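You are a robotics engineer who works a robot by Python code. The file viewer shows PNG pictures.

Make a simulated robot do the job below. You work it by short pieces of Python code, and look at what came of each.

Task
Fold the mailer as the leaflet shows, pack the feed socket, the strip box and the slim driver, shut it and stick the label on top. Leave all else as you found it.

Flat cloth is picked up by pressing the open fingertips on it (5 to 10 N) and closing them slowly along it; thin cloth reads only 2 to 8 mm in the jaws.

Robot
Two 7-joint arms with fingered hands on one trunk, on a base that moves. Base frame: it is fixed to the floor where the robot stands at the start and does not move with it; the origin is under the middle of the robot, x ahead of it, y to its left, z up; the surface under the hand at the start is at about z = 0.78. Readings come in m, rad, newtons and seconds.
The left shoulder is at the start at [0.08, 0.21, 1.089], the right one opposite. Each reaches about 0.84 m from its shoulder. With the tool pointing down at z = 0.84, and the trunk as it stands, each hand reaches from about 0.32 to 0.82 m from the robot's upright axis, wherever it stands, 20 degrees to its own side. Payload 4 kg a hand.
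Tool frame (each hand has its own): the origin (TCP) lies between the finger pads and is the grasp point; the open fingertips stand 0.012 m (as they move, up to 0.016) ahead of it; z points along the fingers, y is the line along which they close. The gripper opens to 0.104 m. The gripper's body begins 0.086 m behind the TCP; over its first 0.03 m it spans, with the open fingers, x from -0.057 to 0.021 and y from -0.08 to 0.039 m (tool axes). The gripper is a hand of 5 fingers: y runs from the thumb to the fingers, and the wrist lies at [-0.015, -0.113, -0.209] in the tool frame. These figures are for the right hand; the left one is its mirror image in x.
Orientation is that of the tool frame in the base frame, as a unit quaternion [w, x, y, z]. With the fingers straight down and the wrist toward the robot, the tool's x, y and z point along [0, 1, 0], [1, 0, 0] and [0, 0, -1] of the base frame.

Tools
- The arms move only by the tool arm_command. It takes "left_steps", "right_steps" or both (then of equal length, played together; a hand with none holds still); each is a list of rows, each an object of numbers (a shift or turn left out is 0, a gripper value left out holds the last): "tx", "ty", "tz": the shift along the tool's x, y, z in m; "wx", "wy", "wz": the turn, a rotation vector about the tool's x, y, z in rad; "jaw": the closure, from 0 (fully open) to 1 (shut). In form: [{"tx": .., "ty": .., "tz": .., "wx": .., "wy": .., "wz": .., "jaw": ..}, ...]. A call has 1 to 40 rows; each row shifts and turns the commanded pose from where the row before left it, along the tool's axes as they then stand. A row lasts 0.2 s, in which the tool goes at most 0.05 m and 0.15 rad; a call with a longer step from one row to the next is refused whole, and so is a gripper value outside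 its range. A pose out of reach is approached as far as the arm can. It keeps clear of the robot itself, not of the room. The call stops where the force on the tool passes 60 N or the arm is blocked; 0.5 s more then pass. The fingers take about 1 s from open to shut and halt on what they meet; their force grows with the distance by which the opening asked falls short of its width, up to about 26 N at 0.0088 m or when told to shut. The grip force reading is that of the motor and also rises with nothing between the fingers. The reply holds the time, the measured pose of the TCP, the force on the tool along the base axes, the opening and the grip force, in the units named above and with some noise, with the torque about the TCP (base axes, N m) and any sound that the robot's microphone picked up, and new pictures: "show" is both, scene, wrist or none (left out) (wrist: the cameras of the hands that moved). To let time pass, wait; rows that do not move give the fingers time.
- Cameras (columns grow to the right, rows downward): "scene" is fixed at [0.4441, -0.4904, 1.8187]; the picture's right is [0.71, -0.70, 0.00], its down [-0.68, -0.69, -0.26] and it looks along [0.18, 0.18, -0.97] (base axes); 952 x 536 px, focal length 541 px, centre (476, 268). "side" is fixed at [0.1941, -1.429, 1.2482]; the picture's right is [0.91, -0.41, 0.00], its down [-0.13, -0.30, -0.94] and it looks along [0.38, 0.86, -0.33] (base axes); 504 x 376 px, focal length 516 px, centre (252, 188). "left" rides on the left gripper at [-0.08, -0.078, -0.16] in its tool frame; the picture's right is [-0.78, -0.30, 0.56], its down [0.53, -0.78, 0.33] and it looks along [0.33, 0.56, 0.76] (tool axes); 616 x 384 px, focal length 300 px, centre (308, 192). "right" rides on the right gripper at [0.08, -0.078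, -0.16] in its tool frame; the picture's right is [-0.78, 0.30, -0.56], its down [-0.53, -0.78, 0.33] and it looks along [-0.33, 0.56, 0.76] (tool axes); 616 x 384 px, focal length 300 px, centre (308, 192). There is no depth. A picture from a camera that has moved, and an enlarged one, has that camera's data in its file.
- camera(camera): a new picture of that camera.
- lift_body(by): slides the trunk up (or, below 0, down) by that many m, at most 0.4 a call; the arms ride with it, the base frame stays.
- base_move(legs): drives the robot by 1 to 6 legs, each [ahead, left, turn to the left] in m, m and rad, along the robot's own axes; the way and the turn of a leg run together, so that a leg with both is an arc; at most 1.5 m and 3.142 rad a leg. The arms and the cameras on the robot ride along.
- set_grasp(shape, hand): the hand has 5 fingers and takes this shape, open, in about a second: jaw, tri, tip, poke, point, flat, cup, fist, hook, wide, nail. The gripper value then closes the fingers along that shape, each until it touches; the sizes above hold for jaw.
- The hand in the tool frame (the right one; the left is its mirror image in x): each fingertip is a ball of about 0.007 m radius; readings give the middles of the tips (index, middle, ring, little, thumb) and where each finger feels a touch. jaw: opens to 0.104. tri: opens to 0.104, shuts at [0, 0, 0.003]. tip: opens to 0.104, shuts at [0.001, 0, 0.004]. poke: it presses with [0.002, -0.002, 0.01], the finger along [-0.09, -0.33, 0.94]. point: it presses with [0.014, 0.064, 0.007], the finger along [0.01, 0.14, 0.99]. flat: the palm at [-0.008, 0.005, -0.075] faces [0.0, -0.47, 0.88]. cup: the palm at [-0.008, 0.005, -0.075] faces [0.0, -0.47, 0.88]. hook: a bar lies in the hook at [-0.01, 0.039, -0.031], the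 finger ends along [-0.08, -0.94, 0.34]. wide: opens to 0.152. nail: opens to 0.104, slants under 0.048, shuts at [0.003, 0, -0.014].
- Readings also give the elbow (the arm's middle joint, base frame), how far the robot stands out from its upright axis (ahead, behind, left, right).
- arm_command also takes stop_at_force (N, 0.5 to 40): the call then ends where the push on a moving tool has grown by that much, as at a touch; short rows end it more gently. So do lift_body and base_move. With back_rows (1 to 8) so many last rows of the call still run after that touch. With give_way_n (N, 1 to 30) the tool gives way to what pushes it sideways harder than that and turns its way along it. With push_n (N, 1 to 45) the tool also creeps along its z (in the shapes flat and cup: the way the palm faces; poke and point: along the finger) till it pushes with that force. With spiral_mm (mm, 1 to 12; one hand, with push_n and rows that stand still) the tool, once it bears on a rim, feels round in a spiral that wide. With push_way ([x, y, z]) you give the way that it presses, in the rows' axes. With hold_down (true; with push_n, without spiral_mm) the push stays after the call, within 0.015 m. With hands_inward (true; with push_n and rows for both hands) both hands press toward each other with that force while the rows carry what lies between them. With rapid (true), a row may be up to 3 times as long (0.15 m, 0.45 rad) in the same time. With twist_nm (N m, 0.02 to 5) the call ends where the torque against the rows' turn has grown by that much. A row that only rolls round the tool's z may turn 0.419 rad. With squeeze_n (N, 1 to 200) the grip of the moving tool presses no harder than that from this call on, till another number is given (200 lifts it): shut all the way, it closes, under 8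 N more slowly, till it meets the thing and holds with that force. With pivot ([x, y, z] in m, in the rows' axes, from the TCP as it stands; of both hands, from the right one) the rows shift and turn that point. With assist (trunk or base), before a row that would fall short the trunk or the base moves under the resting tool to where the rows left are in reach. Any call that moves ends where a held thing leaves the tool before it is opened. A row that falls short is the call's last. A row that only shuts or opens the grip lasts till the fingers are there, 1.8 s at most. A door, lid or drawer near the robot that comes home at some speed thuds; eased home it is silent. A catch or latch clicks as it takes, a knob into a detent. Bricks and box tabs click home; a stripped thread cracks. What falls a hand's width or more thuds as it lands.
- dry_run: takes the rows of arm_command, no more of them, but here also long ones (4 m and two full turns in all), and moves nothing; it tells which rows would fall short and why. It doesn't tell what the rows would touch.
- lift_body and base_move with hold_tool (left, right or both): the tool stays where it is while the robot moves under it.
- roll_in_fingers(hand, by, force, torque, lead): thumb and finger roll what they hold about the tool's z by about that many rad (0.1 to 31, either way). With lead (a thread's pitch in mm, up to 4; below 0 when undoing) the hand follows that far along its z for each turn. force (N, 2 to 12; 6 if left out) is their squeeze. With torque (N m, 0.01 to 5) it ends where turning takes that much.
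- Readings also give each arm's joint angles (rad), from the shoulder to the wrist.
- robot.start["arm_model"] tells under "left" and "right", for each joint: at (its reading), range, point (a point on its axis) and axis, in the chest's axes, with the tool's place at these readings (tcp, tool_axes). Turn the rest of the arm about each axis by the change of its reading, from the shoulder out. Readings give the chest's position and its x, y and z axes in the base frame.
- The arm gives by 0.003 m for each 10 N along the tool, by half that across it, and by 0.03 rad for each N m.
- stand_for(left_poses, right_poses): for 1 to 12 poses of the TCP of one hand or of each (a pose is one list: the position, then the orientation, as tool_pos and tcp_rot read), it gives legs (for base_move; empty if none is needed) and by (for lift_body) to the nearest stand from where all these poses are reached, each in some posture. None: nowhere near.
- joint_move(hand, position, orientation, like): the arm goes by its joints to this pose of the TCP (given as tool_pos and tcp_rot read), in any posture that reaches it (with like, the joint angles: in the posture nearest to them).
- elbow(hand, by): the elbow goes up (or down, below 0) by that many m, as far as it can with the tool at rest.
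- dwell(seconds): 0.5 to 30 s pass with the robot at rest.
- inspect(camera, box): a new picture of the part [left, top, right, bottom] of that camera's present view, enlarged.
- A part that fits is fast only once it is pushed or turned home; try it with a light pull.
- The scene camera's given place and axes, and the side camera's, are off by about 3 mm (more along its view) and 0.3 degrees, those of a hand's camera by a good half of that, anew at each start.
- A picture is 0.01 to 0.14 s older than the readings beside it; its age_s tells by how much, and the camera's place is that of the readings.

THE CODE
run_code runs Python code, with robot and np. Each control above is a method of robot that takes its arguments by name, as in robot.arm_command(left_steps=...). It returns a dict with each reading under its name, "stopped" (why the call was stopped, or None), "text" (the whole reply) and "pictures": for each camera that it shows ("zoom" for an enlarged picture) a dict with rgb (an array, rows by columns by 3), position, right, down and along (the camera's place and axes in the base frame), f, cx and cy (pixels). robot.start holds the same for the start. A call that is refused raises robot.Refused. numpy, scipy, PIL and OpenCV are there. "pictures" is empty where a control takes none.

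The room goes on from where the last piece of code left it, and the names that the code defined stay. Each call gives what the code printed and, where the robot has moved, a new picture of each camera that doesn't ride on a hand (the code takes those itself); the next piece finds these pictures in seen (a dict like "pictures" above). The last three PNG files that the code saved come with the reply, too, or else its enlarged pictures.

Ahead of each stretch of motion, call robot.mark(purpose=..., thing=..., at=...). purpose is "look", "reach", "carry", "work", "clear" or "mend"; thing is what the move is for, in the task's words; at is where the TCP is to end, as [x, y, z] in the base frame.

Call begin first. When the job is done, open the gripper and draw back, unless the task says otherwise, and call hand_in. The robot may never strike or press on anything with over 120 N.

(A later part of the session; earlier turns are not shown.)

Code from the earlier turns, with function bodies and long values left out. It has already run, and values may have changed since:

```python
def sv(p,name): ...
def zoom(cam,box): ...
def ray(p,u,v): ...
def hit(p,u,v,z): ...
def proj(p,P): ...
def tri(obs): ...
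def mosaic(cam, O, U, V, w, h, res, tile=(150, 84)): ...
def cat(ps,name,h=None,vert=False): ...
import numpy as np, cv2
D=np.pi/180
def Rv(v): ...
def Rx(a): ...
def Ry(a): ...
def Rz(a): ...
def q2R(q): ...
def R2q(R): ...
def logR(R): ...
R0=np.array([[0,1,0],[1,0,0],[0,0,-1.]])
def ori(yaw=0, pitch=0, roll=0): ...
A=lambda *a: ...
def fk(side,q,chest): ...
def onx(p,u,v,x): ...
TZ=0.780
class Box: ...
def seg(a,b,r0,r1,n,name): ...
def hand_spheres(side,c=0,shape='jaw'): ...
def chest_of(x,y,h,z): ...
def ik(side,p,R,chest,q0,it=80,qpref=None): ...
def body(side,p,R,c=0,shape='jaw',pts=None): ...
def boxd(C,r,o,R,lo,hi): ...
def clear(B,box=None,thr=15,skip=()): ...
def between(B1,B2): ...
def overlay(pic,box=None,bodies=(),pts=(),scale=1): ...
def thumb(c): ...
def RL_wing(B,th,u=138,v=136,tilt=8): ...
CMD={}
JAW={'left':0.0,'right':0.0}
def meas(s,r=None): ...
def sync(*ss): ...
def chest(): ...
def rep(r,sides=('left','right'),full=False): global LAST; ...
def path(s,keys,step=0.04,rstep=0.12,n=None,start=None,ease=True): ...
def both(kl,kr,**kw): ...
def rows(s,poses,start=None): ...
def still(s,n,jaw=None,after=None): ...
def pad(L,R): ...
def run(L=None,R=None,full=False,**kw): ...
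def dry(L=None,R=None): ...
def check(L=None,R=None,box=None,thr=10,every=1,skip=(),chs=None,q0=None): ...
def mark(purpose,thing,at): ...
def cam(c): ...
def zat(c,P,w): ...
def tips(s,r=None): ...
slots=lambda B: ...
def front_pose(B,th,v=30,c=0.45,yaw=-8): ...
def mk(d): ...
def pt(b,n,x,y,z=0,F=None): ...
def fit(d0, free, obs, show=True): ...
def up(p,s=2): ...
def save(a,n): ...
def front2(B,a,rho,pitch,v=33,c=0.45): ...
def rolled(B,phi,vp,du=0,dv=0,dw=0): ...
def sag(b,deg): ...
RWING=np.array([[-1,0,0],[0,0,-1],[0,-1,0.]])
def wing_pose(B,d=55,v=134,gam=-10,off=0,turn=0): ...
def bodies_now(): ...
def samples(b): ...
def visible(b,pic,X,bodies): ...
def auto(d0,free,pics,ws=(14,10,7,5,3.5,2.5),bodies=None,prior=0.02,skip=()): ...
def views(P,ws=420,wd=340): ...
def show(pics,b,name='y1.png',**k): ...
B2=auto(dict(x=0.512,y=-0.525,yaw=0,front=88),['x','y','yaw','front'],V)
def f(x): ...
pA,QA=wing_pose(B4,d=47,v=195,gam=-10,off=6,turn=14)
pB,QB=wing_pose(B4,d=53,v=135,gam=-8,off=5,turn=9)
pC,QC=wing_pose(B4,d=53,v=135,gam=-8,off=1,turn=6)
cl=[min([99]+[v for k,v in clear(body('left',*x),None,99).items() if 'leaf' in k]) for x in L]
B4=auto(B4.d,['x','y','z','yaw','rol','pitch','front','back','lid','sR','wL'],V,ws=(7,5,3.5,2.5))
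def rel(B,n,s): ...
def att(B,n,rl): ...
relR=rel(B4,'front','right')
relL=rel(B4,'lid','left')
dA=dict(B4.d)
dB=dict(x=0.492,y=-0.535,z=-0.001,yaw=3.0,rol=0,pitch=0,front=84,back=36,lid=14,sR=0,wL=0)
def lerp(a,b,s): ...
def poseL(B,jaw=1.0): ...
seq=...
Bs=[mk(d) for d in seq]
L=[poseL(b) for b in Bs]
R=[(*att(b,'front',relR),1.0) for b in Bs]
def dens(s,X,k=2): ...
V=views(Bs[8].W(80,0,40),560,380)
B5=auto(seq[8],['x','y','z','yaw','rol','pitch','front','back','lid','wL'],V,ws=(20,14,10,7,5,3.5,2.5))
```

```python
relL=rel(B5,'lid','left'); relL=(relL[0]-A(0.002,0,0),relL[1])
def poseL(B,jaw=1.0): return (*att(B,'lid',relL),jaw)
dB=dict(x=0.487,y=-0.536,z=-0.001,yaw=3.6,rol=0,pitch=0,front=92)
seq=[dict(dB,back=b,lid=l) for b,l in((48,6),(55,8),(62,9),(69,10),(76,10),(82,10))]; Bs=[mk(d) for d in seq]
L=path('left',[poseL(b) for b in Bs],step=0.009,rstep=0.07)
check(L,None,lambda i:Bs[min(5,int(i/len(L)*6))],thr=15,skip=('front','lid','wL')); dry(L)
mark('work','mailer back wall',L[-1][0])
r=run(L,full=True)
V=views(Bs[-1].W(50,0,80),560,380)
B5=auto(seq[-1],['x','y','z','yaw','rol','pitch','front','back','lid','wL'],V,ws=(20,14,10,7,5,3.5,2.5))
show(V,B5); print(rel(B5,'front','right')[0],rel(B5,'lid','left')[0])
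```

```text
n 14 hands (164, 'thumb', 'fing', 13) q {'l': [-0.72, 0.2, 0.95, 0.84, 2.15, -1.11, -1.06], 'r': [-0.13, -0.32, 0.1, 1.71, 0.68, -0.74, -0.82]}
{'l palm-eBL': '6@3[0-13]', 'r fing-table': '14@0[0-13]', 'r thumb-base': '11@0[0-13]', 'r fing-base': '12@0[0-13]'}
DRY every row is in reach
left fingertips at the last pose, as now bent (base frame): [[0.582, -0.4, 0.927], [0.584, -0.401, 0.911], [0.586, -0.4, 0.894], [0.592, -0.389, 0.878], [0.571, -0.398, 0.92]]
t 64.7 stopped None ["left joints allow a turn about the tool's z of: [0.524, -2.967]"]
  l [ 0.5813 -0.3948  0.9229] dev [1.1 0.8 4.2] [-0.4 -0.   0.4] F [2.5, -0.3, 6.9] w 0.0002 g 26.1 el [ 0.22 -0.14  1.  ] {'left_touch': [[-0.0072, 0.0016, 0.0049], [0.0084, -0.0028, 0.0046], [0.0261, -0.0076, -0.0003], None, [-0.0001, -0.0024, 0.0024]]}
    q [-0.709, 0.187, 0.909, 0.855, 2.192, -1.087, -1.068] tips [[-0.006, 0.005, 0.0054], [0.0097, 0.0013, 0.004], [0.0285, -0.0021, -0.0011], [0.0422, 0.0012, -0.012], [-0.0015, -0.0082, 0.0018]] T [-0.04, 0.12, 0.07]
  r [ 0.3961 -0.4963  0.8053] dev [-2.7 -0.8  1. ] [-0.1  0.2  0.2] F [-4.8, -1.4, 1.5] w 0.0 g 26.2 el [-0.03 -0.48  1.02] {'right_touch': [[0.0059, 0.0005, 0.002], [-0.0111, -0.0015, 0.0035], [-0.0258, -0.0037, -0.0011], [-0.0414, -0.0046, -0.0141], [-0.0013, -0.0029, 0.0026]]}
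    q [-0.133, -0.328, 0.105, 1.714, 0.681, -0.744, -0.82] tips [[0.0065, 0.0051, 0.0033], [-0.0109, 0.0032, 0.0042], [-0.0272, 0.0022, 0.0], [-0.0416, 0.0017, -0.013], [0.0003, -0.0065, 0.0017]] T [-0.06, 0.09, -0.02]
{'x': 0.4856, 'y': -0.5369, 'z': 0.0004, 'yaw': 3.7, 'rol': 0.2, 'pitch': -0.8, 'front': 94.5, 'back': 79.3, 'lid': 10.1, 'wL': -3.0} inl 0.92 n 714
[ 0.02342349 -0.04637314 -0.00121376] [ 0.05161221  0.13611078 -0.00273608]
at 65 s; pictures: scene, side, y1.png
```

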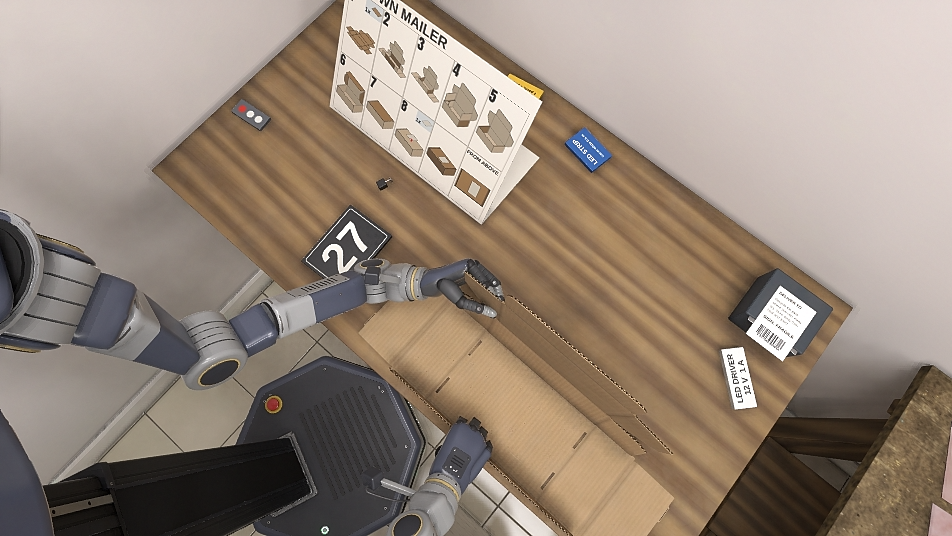

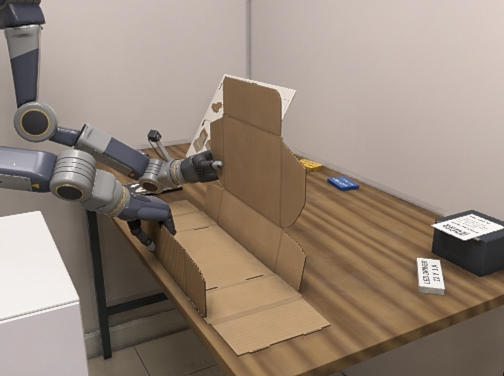

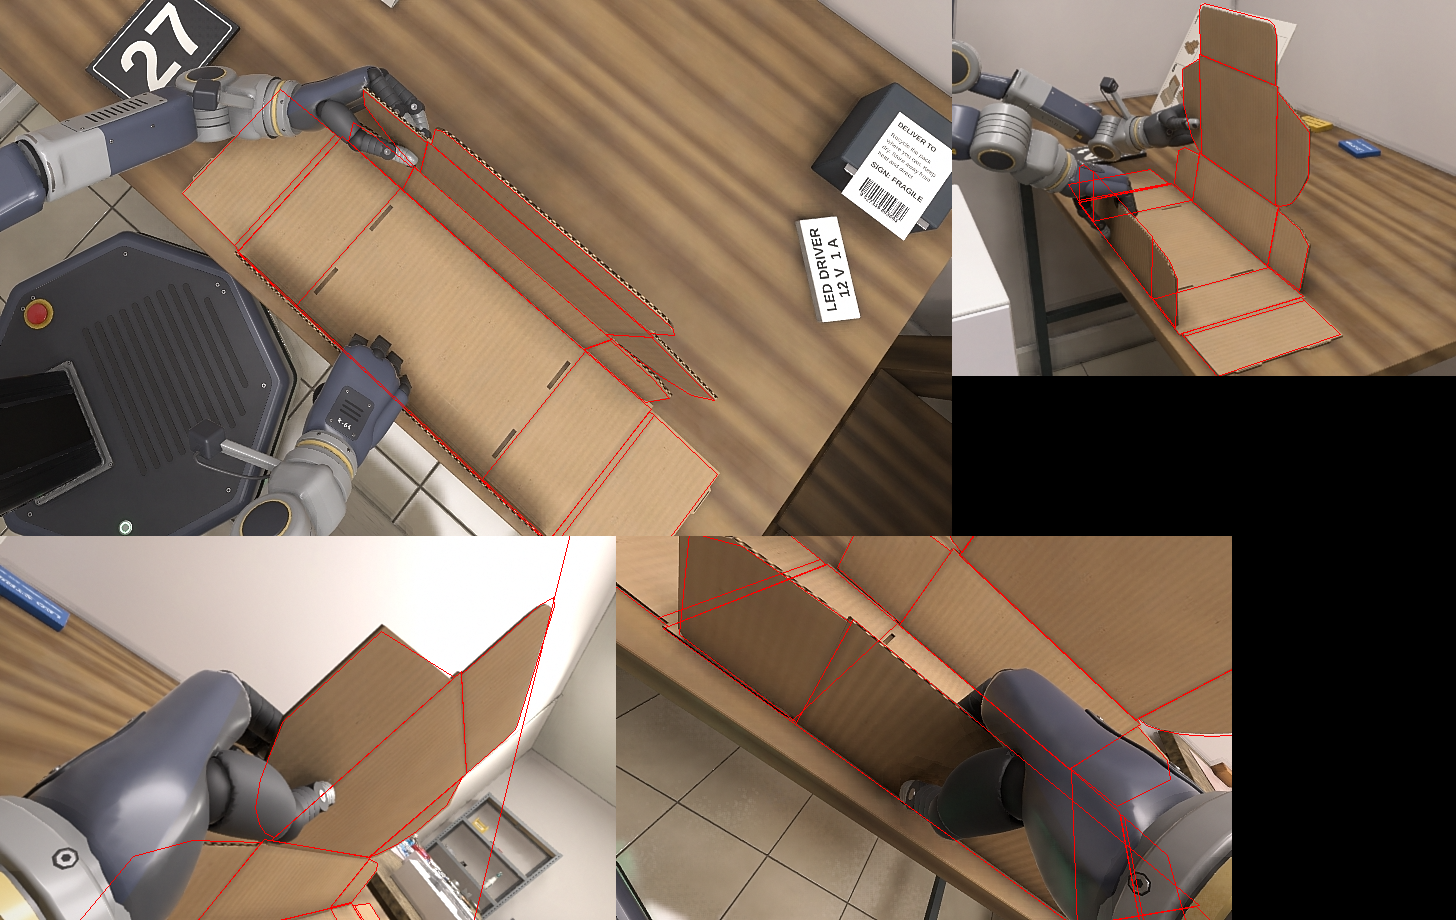

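```python
def touch_pose(B,s,pose,c,names,parts,n,gap=0.0):
    p,Q=pose
    for _ in range(6):
        C,r,nm=body(s,p,Q,c); m=np.isin(nm,parts); ds=B.dist(C[m],r[m]); d=min(ds[k].min() for k in names)
        p=p+n*(d-gap)/1000
    return p,Q,c
dB=dict(x=0.4865,y=-0.537,z=0,yaw=3.7,rol=0,pitch=0,front=93)
def backpush(b,lid=None,gap=-1.5,c=None):
    lid=np.interp(b,[79,128],[10,14]) if lid is None else lid
    B=mk(dict(dB,back=b,lid=lid)); c=np.interp(b,[80,95],[0.8,0.6]) if c is None else c
    pose=wing_pose(B,d=np.interp(b,[80,128],[51,54]),v=np.interp(b,[80,128],[136,139]),gam=np.interp(b,[82,128],[-8,16]),off=40,turn=np.interp(b,[80,128],[6,-14]))
    n=B.frames()['lid'][0][:,2]
    pose=(pose[0]-n*0.045,pose[1])
    return touch_pose(B,'left',pose,c,['wL','lid'],['fing'],n,gap),B
ks=[backpush(b) for b in(88,96,104,112,120,127)]
check([k[0] for k in ks],None,lambda i:ks[i][1],thr=25,skip=('front','base'))
L=path('left',[k[0] for k in ks],step=0.01,rstep=0.07); dry(L)
print(CMD['left'][0],[k[0][0].round(3) for k in ks])
```

```text
n 6 hands (65, 'thumb', 'fing', 5) q {'l': [-0.04, -0.22, -0.21, 1.12, 2.77, -0.89, -2.0], 'r': [-0.13, -0.31, 0.1, 1.7, 0.68, -0.74, -0.82]}
{'l fing-back': '14@0[0-5]', 'l fing-lid': '4@0[0-5]', 'l palm-wL': '2@2[0-5]', 'l fing-wL': '-2@5[0-5]', 'l palm-eBL': '9@0[0-3]', 'l fing-eBL': '7@0[0-5]', 'r thumb-table': '19@0[0-5]', 'r fing-table': '14@0[0-5]', 'l thumb-eFL': '19@5[5-5]', 'l palm-eFL': '25@5[5-5]', 'r wrist-tuck': '23@5[5-5]'}
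DRY every row is in reach
left fingertips at the last pose, as now bent (base frame): [[0.462, -0.406, 0.884], [0.468, -0.401, 0.87], [0.474, -0.391, 0.855], [0.482, -0.376, 0.848], [0.454, -0.402, 0.873]]
[ 0.58017748 -0.39564557  0.91870396] [array([ 0.545, -0.396,  0.919]), array([ 0.521, -0.397,  0.914]), array([ 0.504, -0.398,  0.907]), array([ 0.488, -0.399,  0.898]), array([ 0.473, -0.399,  0.887]), array([ 0.461, -0.399,  0.876])]
at 65 s; pictures: scene, side
```

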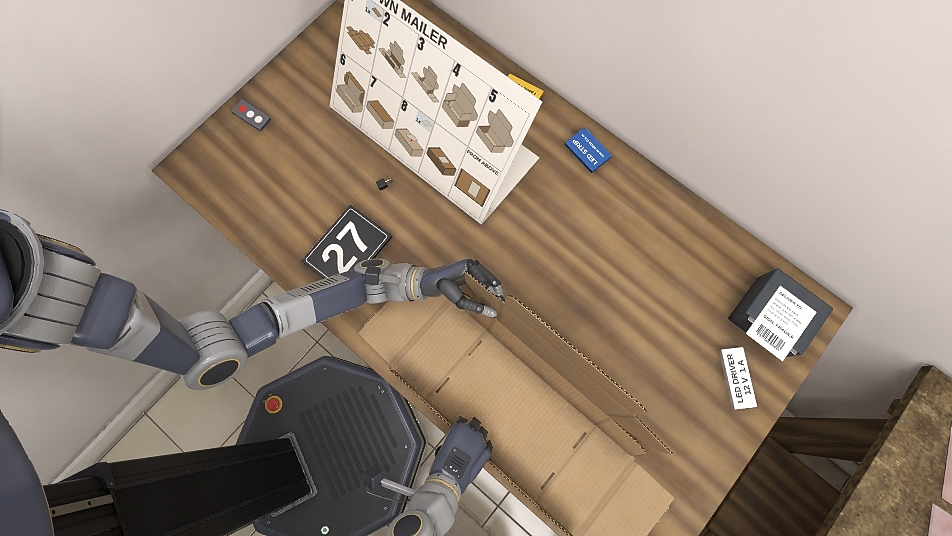

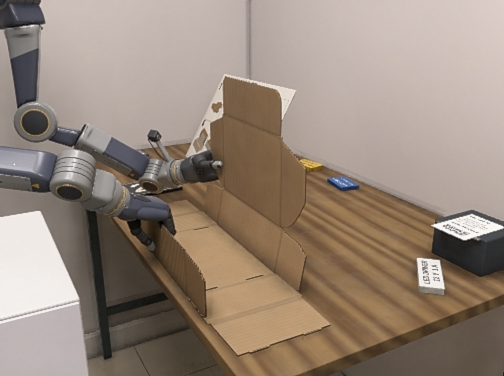

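```python
vdir=Rz(3.7)@A(0,1,0)
keys=[(k[0][0]+vdir*0.003*min(1,i/2),k[0][1],k[0][2]) for i,k in enumerate(ks)]
L=path('left',keys,step=0.01,rstep=0.07)
mark('work','mailer back wall',L[-1][0])
r=run(L,full=True)
V=views(Bs[-1].W(0,0,80),560,380)
B6=auto(dict(dB,back=125,lid=14),['x','y','z','yaw','rol','pitch','front','back','lid','wL'],V,ws=(20,14,10,7,5,3.5,2.5))
show(V,B6)
```

```text
t 68.4 stopped None ["left joints allow a turn about the tool's z of: [1.745, -1.222]"]
  l [ 0.4603 -0.3975  0.877 ] dev [-0.9 -1.1  0.5] [-0.2  0.   0.1] F [1.6, 0.2, 2.3] w 0.0412 g 0.2 el [ 0.13 -0.05  1.02] {'left_touch': [None, [0.0116, 0.022, 0.0037], [0.0277, 0.0233, -0.0005], None, None]}
    q [-0.239, -0.234, -0.089, 1.134, 2.88, -0.887, -2.056] tips [[-0.0056, 0.0265, 0.0043], [0.0128, 0.0279, 0.0036], [0.0275, 0.0288, -0.0003], [0.0429, 0.0299, -0.0123], [-0.0004, -0.0285, 0.0023]] T [0.01, -0.06, -0.03]
  r [ 0.3975 -0.4946  0.8034] dev [-1.3  0.9 -0.9] [-0.1  0.   0.4] F [-2.5, 1.4, 0.6] w 0.0 g 26.0 el [-0.03 -0.48  1.02] {'right_touch': [[0.0057, 0.0007, 0.0032], [-0.0112, -0.0006, 0.0034], [-0.0259, -0.0032, 0.0003], [-0.042, -0.0032, -0.0136], [-0.0011, -0.0034, 0.0024]]}
    q [-0.134, -0.323, 0.105, 1.709, 0.686, -0.745, -0.826] tips [[0.0052, 0.0045, 0.0033], [-0.0109, 0.0032, 0.0042], [-0.0272, 0.0022, 0.0], [-0.0416, 0.0017, -0.013], [0.0003, -0.0065, 0.0017]] T [-0.04, 0.03, 0.13]
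{'x': 0.494, 'y': -0.5315, 'z': 0.0001, 'yaw': 6.2, 'rol': 0.3, 'pitch': -1.2, 'front': 87.3, 'back': 129.0, 'lid': 2.1, 'wL': 0.1} inl 0.91 n 569
at 68 s; pictures: scene, side, y1.png
```

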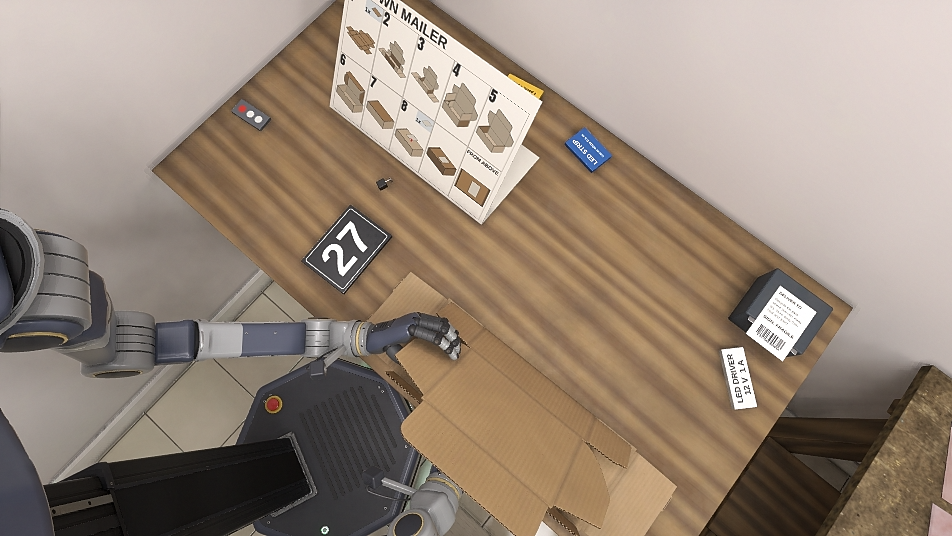

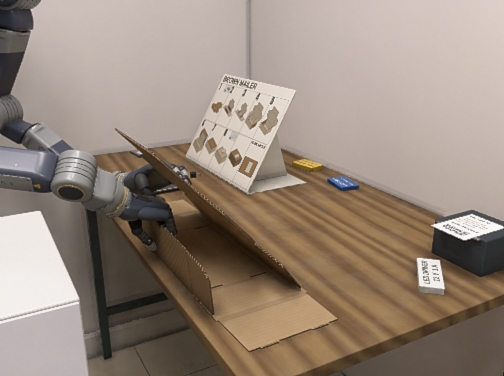

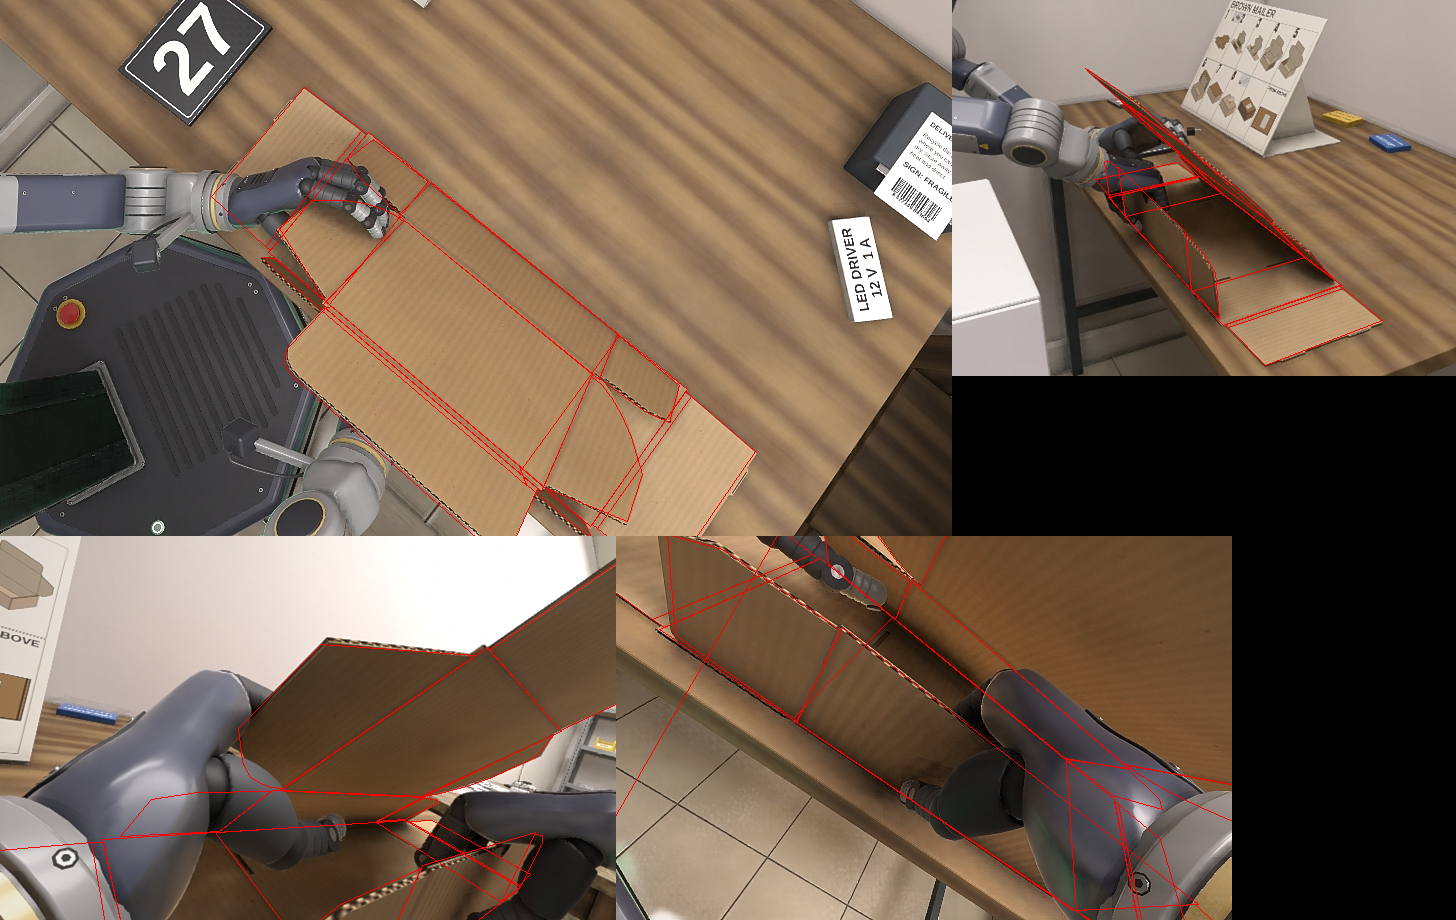

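```python
dB=dict(x=0.494,y=-0.5315,z=0,yaw=6.2,rol=0,pitch=0,front=87)
def backfree(b,v,c,gam,turn,off,d=54):
    B=mk(dict(dB,back=b,lid=2)); return (*wing_pose(B,d=d,v=v,gam=gam,off=off,turn=turn),c)
keys=[backfree(118,142,0.6,16,-10,20),backfree(102,143,0.55,17,-6,20),backfree(89,146,0.47,20,0,12),backfree(88,185,0.47,28,0,6,d=45),backfree(88,228,0.47,35,0,8,d=20)]
L=path('left',keys,step=0.016,rstep=0.09)
Bt=mk(dict(dB,back=88,lid=2))
check(L[-8:],None,Bt,thr=12,skip=('front','base')); dry(L)
mark('clear','mailer back wall',L[-1][0])
r=run(L)
V=views(Bt.W(0,0,80),560,380)
B7=auto(Bt.d,['x','y','yaw','pitch','front','back','lid','wL'],V)
show(V,B7)
```

```text
n 8 hands (133, 'thumb', 'fing', 0) q {'l': [-1.69, -0.83, 0.85, 1.68, 2.48, 0.29, -0.51], 'r': [-0.13, -0.32, 0.1, 1.7, 0.68, -0.74, -0.82]}
{'l palm-wL': '5@0[0-0]', 'l fing-wL': '6@0[0-0]'}
DRY every row is in reach
left fingertips at the last pose, as now bent (base frame): [[0.579, -0.3, 0.894], [0.579, -0.29, 0.879], [0.579, -0.278, 0.869], [0.578, -0.259, 0.863], [0.523, -0.302, 0.889]]
t 72.3 stopped None ["left joints allow a turn about the tool's z of: [0.0, -2.094]"]
  l [ 0.5517 -0.2961  0.8917] dev [-0.5 -0.3  1.3] [-0.  -0.1 -0.1] F [0.4, 0.1, -0.1] w 0.054 g 0.1 el [0.15 0.   1.02] {}
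  r [ 0.3996 -0.4953  0.8046] dev [0.8 0.2 0.3] [-0.2 -0.1  0.2] F [-0.5, -0.5, 0.2] w 0.0 g 25.7 el [-0.03 -0.48  1.02] {'right_touch': [[0.0058, 0.0001, 0.0026], [-0.0093, -0.0017, 0.0031], [-0.0262, -0.0035, 0.0003], [-0.0421, -0.0034, -0.013], [-0.0003, -0.003, 0.0032]]}
{'x': 0.4929, 'y': -0.5327, 'z': 0, 'yaw': 5.7, 'rol': 0, 'pitch': -0.9, 'front': 86.7, 'back': 84.0, 'lid': -0.0, 'wL': 0.7} inl 0.91 n 707
at 72 s; pictures: scene, side, y1.png
```

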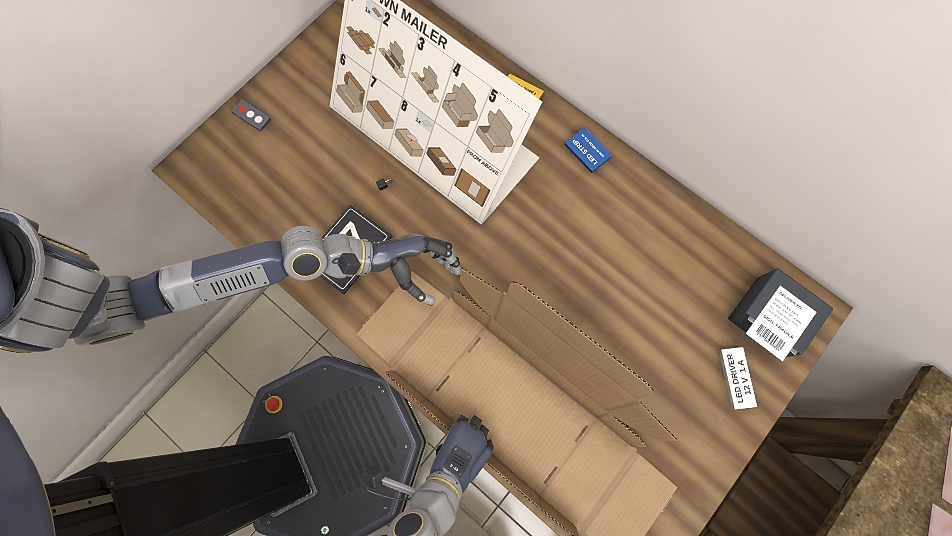

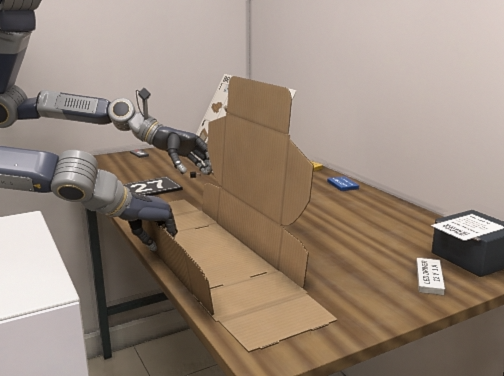

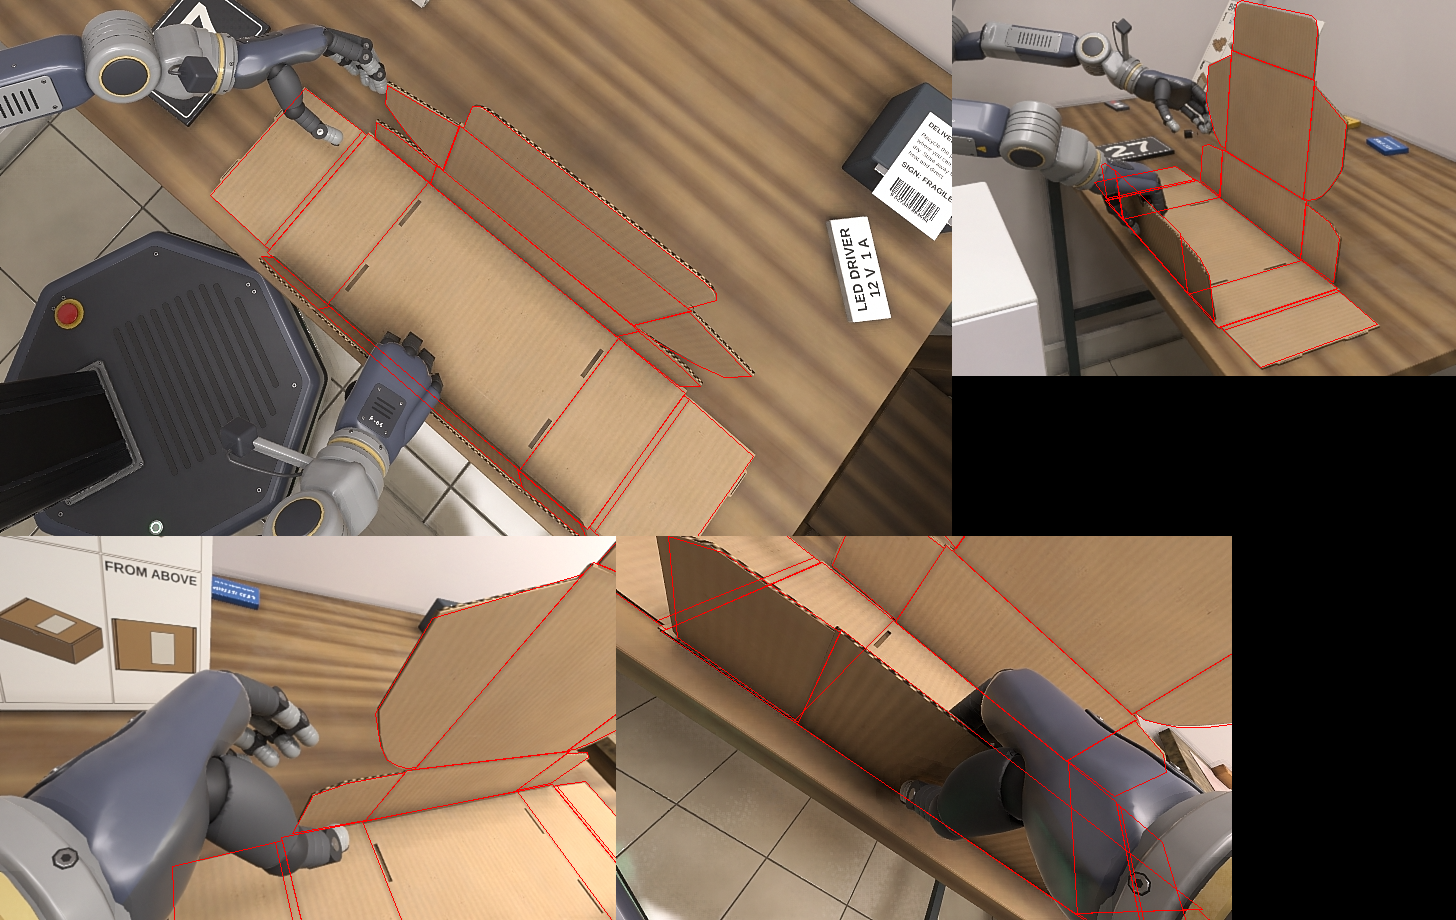

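```python
B7=mk(dict(x=0.4929,y=-0.5327,yaw=5.7,front=87,back=85))
def tipxy(s,c): 
    g=-1 if s=='left' else 1
    return A(0.006*g,0.0585-0.052*c,0.004),A(0,-0.0595+0.052*c,0.003)
def ear_keys(B,s,c=0.47,roll=45,vend=91):
    g=1 if s=='left' else -1; n='L' if g>0 else 'R'; I,T=tipxy(s,c)
    Q=B.R@ori(0,0,-roll*g); K=[]; St=[]
    def eb(e,rho,gap=0,h=52): return pt(B.w(**{'eB'+n:e}),'eB'+n,rho,-g*h,-10-gap)-Q@I
    def ef(e,rho,gap=0,h=52): return pt(B.w(**{'eF'+n:e}),'eF'+n,rho,g*h,-10-gap)-Q@T
    K1=[(eb(0,95,9,62),Q,c),(eb(0,70,5),Q,c)]+[(eb(e,r),Q,c) for e,r in((10,68),(30,66),(50,64),(70,62),(92,60))]
    K2=[(eb(70,72,6),Q,c),(B.W(-20,g*205,53),Q,c),(ef(0,104,0),Q,c),(ef(0,93,8),Q,c),(ef(0,71,5),Q,c)]+[(ef(e,r),Q,c) for e,r in((10,68),(30,67),(50,66))]
    Qe=B.R@ori(3*g,0,-roll*g)
    K3=[(B.W(2,g*v,53),Qe,c) for v in(165,140,115,vend)]
    return K1,K2,K3
K1,K2,K3=ear_keys(B7,'left')
for K in(K1,K2,K3): print([B7.L(k[0]).round().tolist() for k in K])
print(B7.L(CMD['left'][0]))
check(K1,None,lambda i:B7.w(eBL=[0,0,10,30,50,70,92][i]),thr=12,skip=('base',))
check(K2,None,lambda i:B7.w(eBL=57,eFL=[0,0,0,0,0,10,30,50][i]),thr=12,skip=('base',))
for e in(120,128,136): check(K3[-1:],None,B7.w(eBL=e,eFL=e),thr=12,skip=('base','front'))
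L=path('left',K1+K2+K3,step=0.02); dry(L); print(len(L))
```

```text
[[77.0, 232.0, 59.0], [72.0, 207.0, 49.0], [56.0, 206.0, 51.0], [33.0, 199.0, 53.0], [15.0, 186.0, 54.0], [3.0, 168.0, 55.0], [-3.0, 145.0, 56.0]]
[[-4.0, 177.0, 56.0], [-20.0, 205.0, 53.0], [-65.0, 236.0, 54.0], [-73.0, 225.0, 53.0], [-70.0, 203.0, 53.0], [-53.0, 201.0, 54.0], [-30.0, 195.0, 55.0], [-11.0, 182.0, 56.0]]
[[2.0, 165.0, 53.0], [2.0, 140.0, 53.0], [2.0, 115.0, 53.0], [2.0, 91.0, 53.0]]
[ 82.54207783 229.80323844 107.94639278]
n 7 hands (75, 'thumb', 'fing', 6) q {'l': [-0.35, -0.27, -0.1, 1.63, -0.25, -0.41, 1.29], 'r': [-0.13, -0.32, 0.1, 1.7, 0.68, -0.74, -0.82]}
{'r thumb-front': '-1@0[0-6]', 'r fing-front': '-2@0[0-6]', 'r palm-front': '3@0[0-6]', 'l fing-eBL': '1@2[1-6]'}
n 8 hands (105, 'thumb', 'fing', 0) q {'l': [-0.25, -0.38, -0.08, 1.71, -0.01, -0.36, 1.01], 'r': [-0.13, -0.32, 0.1, 1.7, 0.68, -0.74, -0.82]}
{'l fing-eBL': '-8@7[0-7]', 'r thumb-front': '-1@0[0-7]', 'r fing-front': '-2@0[0-7]', 'r palm-front': '3@0[0-7]', 'l thumb-eFL': '-2@5[3-7]'}
n 1 hands (30, 'thumb', 'fing', 0) q {'l': [-0.32, -0.11, -0.3, 1.5, -0.58, -0.52, 1.71], 'r': [-0.13, -0.32, 0.1, 1.7, 0.68, -0.74, -0.82]}
{'l fing-eBL': '-9@0[0-0]', 'l thumb-eFL': '-10@0[0-0]'}
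n 1 hands (30, 'thumb', 'fing', 0) q {'l': [-0.32, -0.11, -0.3, 1.5, -0.58, -0.52, 1.71], 'r': [-0.13, -0.32, 0.1, 1.7, 0.68, -0.74, -0.82]}
{'l fing-eBL': '-8@0[0-0]', 'l thumb-eFL': '-9@0[0-0]'}
n 1 hands (30, 'thumb', 'fing', 0) q {'l': [-0.32, -0.11, -0.3, 1.5, -0.58, -0.52, 1.71], 'r': [-0.13, -0.32, 0.1, 1.7, 0.68, -0.74, -0.82]}
{'l fing-eBL': '-1@0[0-0]', 'l thumb-eFL': '0@0[0-0]'}
DRY every row is in reach
left fingertips at the last pose, as now bent (base frame): [[0.52, -0.444, 0.838], [0.518, -0.432, 0.826], [0.516, -0.418, 0.816], [0.515, -0.398, 0.814], [0.45, -0.45, 0.834]]
29
at 72 s; pictures: scene, side
```

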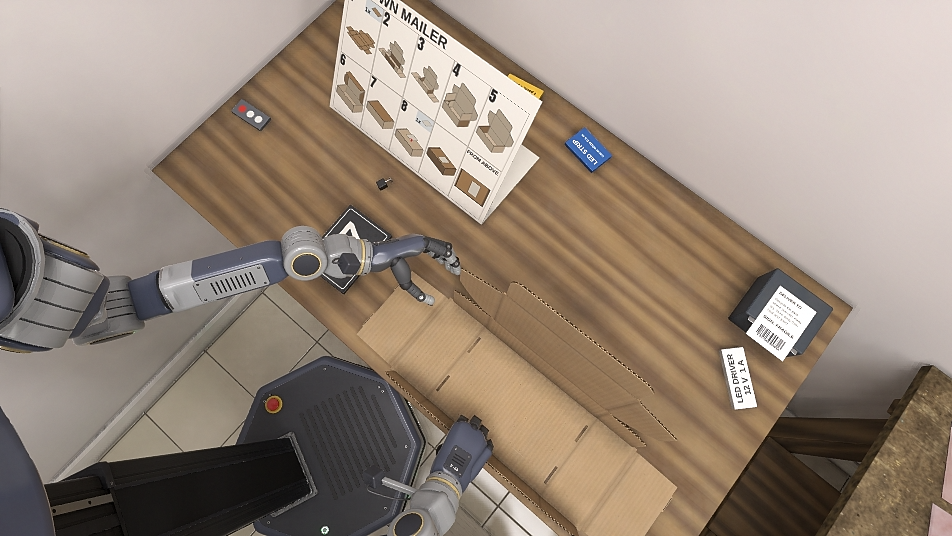

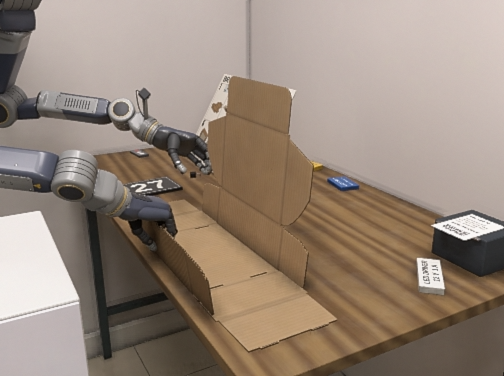

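```python
def ear_keys(B,s,c=0.47,roll=45,vend=91):
    g=1 if s=='left' else -1; n='L' if g>0 else 'R'; I,T=tipxy(s,c)
    Q=B.R@ori(0,0,-roll*g)
    def eb(e,rho,gap=0,h=52): return pt(B.w(**{'eB'+n:e}),'eB'+n,rho,-g*h,-10-gap)-Q@I
    def ef(e,rho,gap=0,h=52): return pt(B.w(**{'eF'+n:e}),'eF'+n,rho,g*h,-10-gap)-Q@T
    K1=[(eb(0,92,9,62),Q,c),(eb(0,69,5),Q,c)]+[(eb(e,r),Q,c) for e,r in((10,67),(30,65),(50,64),(70,62),(92,60),(114,58))]
    K2=[(eb(80,66,6),Q,c),(B.W(-20,g*200,55),Q,c),(ef(0,102,-2),Q,c),(ef(0,93,8),Q,c),(ef(0,70,5),Q,c)]+[(ef(e,r),Q,c) for e,r in((10,67),(30,66),(50,65))]
    Qe=B.R@ori(3*g,0,-roll*g)
    K3=[(B.W(3,g*v,53),Qe,c) for v in(165,140,115,vend)]
    return K1,K2,K3
K1,K2,K3=ear_keys(B7,'left')
L=path('left',K1,step=0.018)
mark('work','mailer back-left ear',L[-1][0])
r=run(L,full=True)
V=views(B7.W(0,50,50),420,300)
B8=auto(dict(B7.d,eBL=112),['x','y','yaw','front','back','lid','eBL'],V)
show(V,B8)
```

```text
t 75.4 stopped None ["left joints allow a turn about the tool's z of: [0.349, -2.618]"]
  l [ 0.4825 -0.412   0.8382] dev [ 1.1 -1.4  0.3] [0.1 0.1 0. ] F [0.0, 1.0, 0.9] w 0.0537 g 0.1 el [ 0.15 -0.05  1.01] {'left_touch': [[-0.0103, 0.0358, 0.0125], None, None, None, None]}
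    q [-0.293, -0.204, -0.204, 1.597, -0.337, -0.452, 1.384] tips [[-0.0066, 0.0336, 0.0036], [0.0114, 0.0354, 0.0039], [0.0278, 0.0354, -0.0004], [0.0424, 0.0367, -0.0126], [0.0, -0.0349, 0.0035]] T [0.02, -0.04, 0.05]
  r [ 0.3996 -0.4957  0.8045] dev [ 0.8 -0.2  0.2] [-0.   0.1  0.3] F [0.8, 0.2, -0.1] w 0.0 g 26.1 el [-0.03 -0.48  1.02] {'right_touch': [[0.0058, 0.0018, 0.0025], [-0.01, -0.001, 0.0032], [-0.025, -0.0024, 0.0003], [-0.0412, -0.0047, -0.0143], [-0.0011, -0.0023, 0.0018]]}
    q [-0.133, -0.323, 0.105, 1.709, 0.684, -0.742, -0.822] tips [[0.0058, 0.0062, 0.0031], [-0.0109, 0.0032, 0.0042], [-0.0272, 0.0022, 0.0], [-0.0422, -0.0002, -0.0128], [0.0003, -0.0065, 0.0017]] T [0.01, -0.04, -0.02]
{'x': 0.492, 'y': -0.536, 'yaw': 3.5, 'front': 84.3, 'back': 87.3, 'eBL': 110.2, 'lid': -0.5} inl 0.91 n 577
at 75 s; pictures: scene, side, y1.png
```

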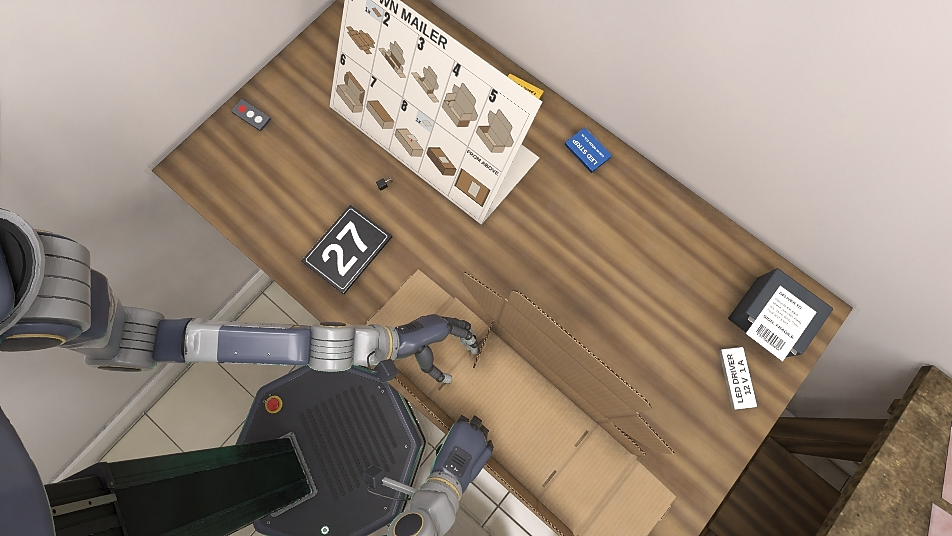

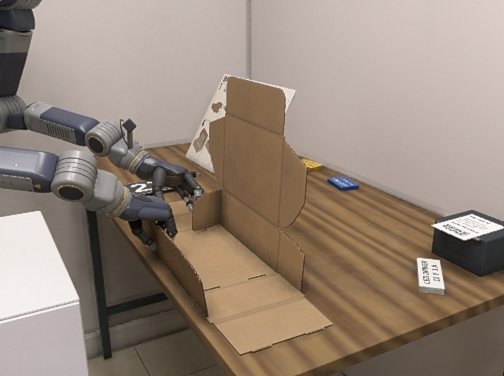

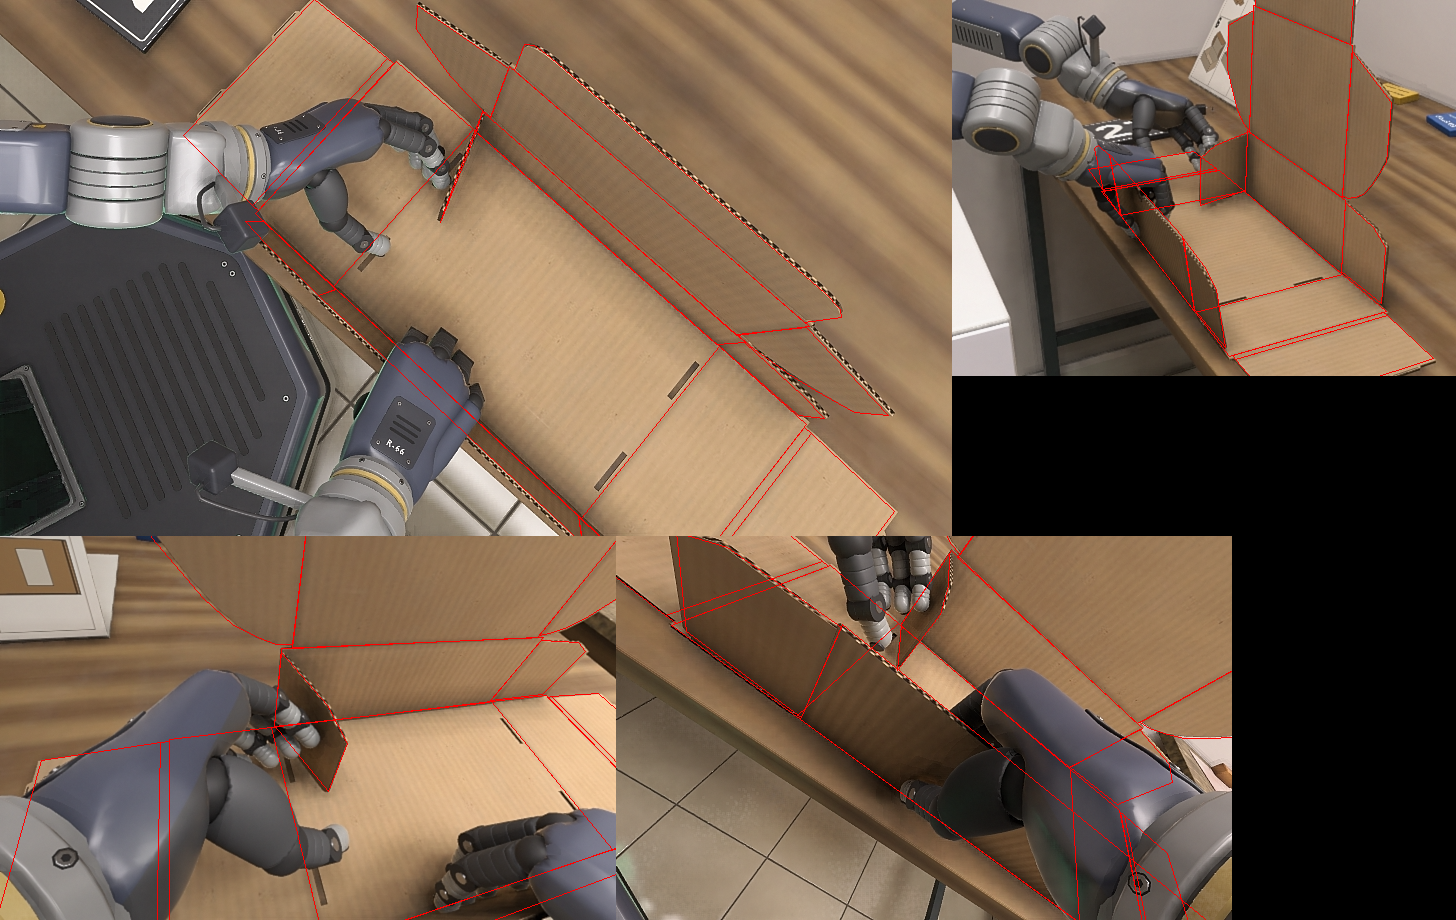

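```python
B8=mk(dict(x=0.492,y=-0.5355,yaw=4.0,front=85,back=86.5))
K1,K2,K3=ear_keys(B8,'left',vend=90)
L=path('left',K2+K3,step=0.018)
mark('work','mailer front-left ear',L[-1][0])
r=run(L,full=True)
V=views(B7.W(0,50,50),420,300)
B9=auto(dict(B8.d,eBL=134,eFL=134),['x','y','yaw','front','back','lid','eBL','eFL'],V)
show(V,B9)
```

```text
t 80.2 stopped None ["left joints allow a turn about the tool's z of: [0.349, -3.84]"]
  l [ 0.4887 -0.4461  0.836 ] dev [-0.  -0.6  0.5] [ 0.2  0.3 -0. ] F [1.0, 1.4, 0.5] w 0.0549 g 0.0 el [ 0.17 -0.07  1.  ] {'left_touch': [[-0.01, 0.0364, 0.0123], None, None, None, [-0.0044, -0.0389, 0.0119]]}
    q [-0.145, -0.101, -0.442, 1.506, -0.51, -0.51, 1.595] tips [[-0.0062, 0.0344, 0.0042], [0.0114, 0.0354, 0.0039], [0.0278, 0.0354, -0.0004], [0.0424, 0.0367, -0.0126], [-0.0009, -0.0348, 0.0037]] T [-0.01, -0.01, 0.04]
  r [ 0.3992 -0.4955  0.8043] dev [ 0.4  0.  -0. ] [-0.   0.1  0.2] F [-0.4, -1.0, -0.3] w 0.0 g 26.0 el [-0.03 -0.48  1.02] {'right_touch': [[0.0042, 0.0026, 0.0025], [-0.0087, -0.0005, 0.0031], [-0.0267, -0.0043, -0.0007], None, [-0.0016, -0.0027, 0.0021]]}
    q [-0.133, -0.325, 0.103, 1.71, 0.684, -0.742, -0.82] tips [[0.0033, 0.0064, 0.0031], [-0.0111, 0.003, 0.0033], [-0.0269, 0.0002, -0.0012], [-0.0415, 0.0003, -0.0121], [0.0003, -0.0065, 0.0017]] T [0.01, 0.02, 0.03]
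{'x': 0.4888, 'y': -0.5432, 'yaw': -1.2, 'front': 83.1, 'back': 82.2, 'eBL': 129.2, 'eFL': 134.3, 'lid': -0.4} inl 0.92 n 566
at 80 s; pictures: scene, side, y1.png
```

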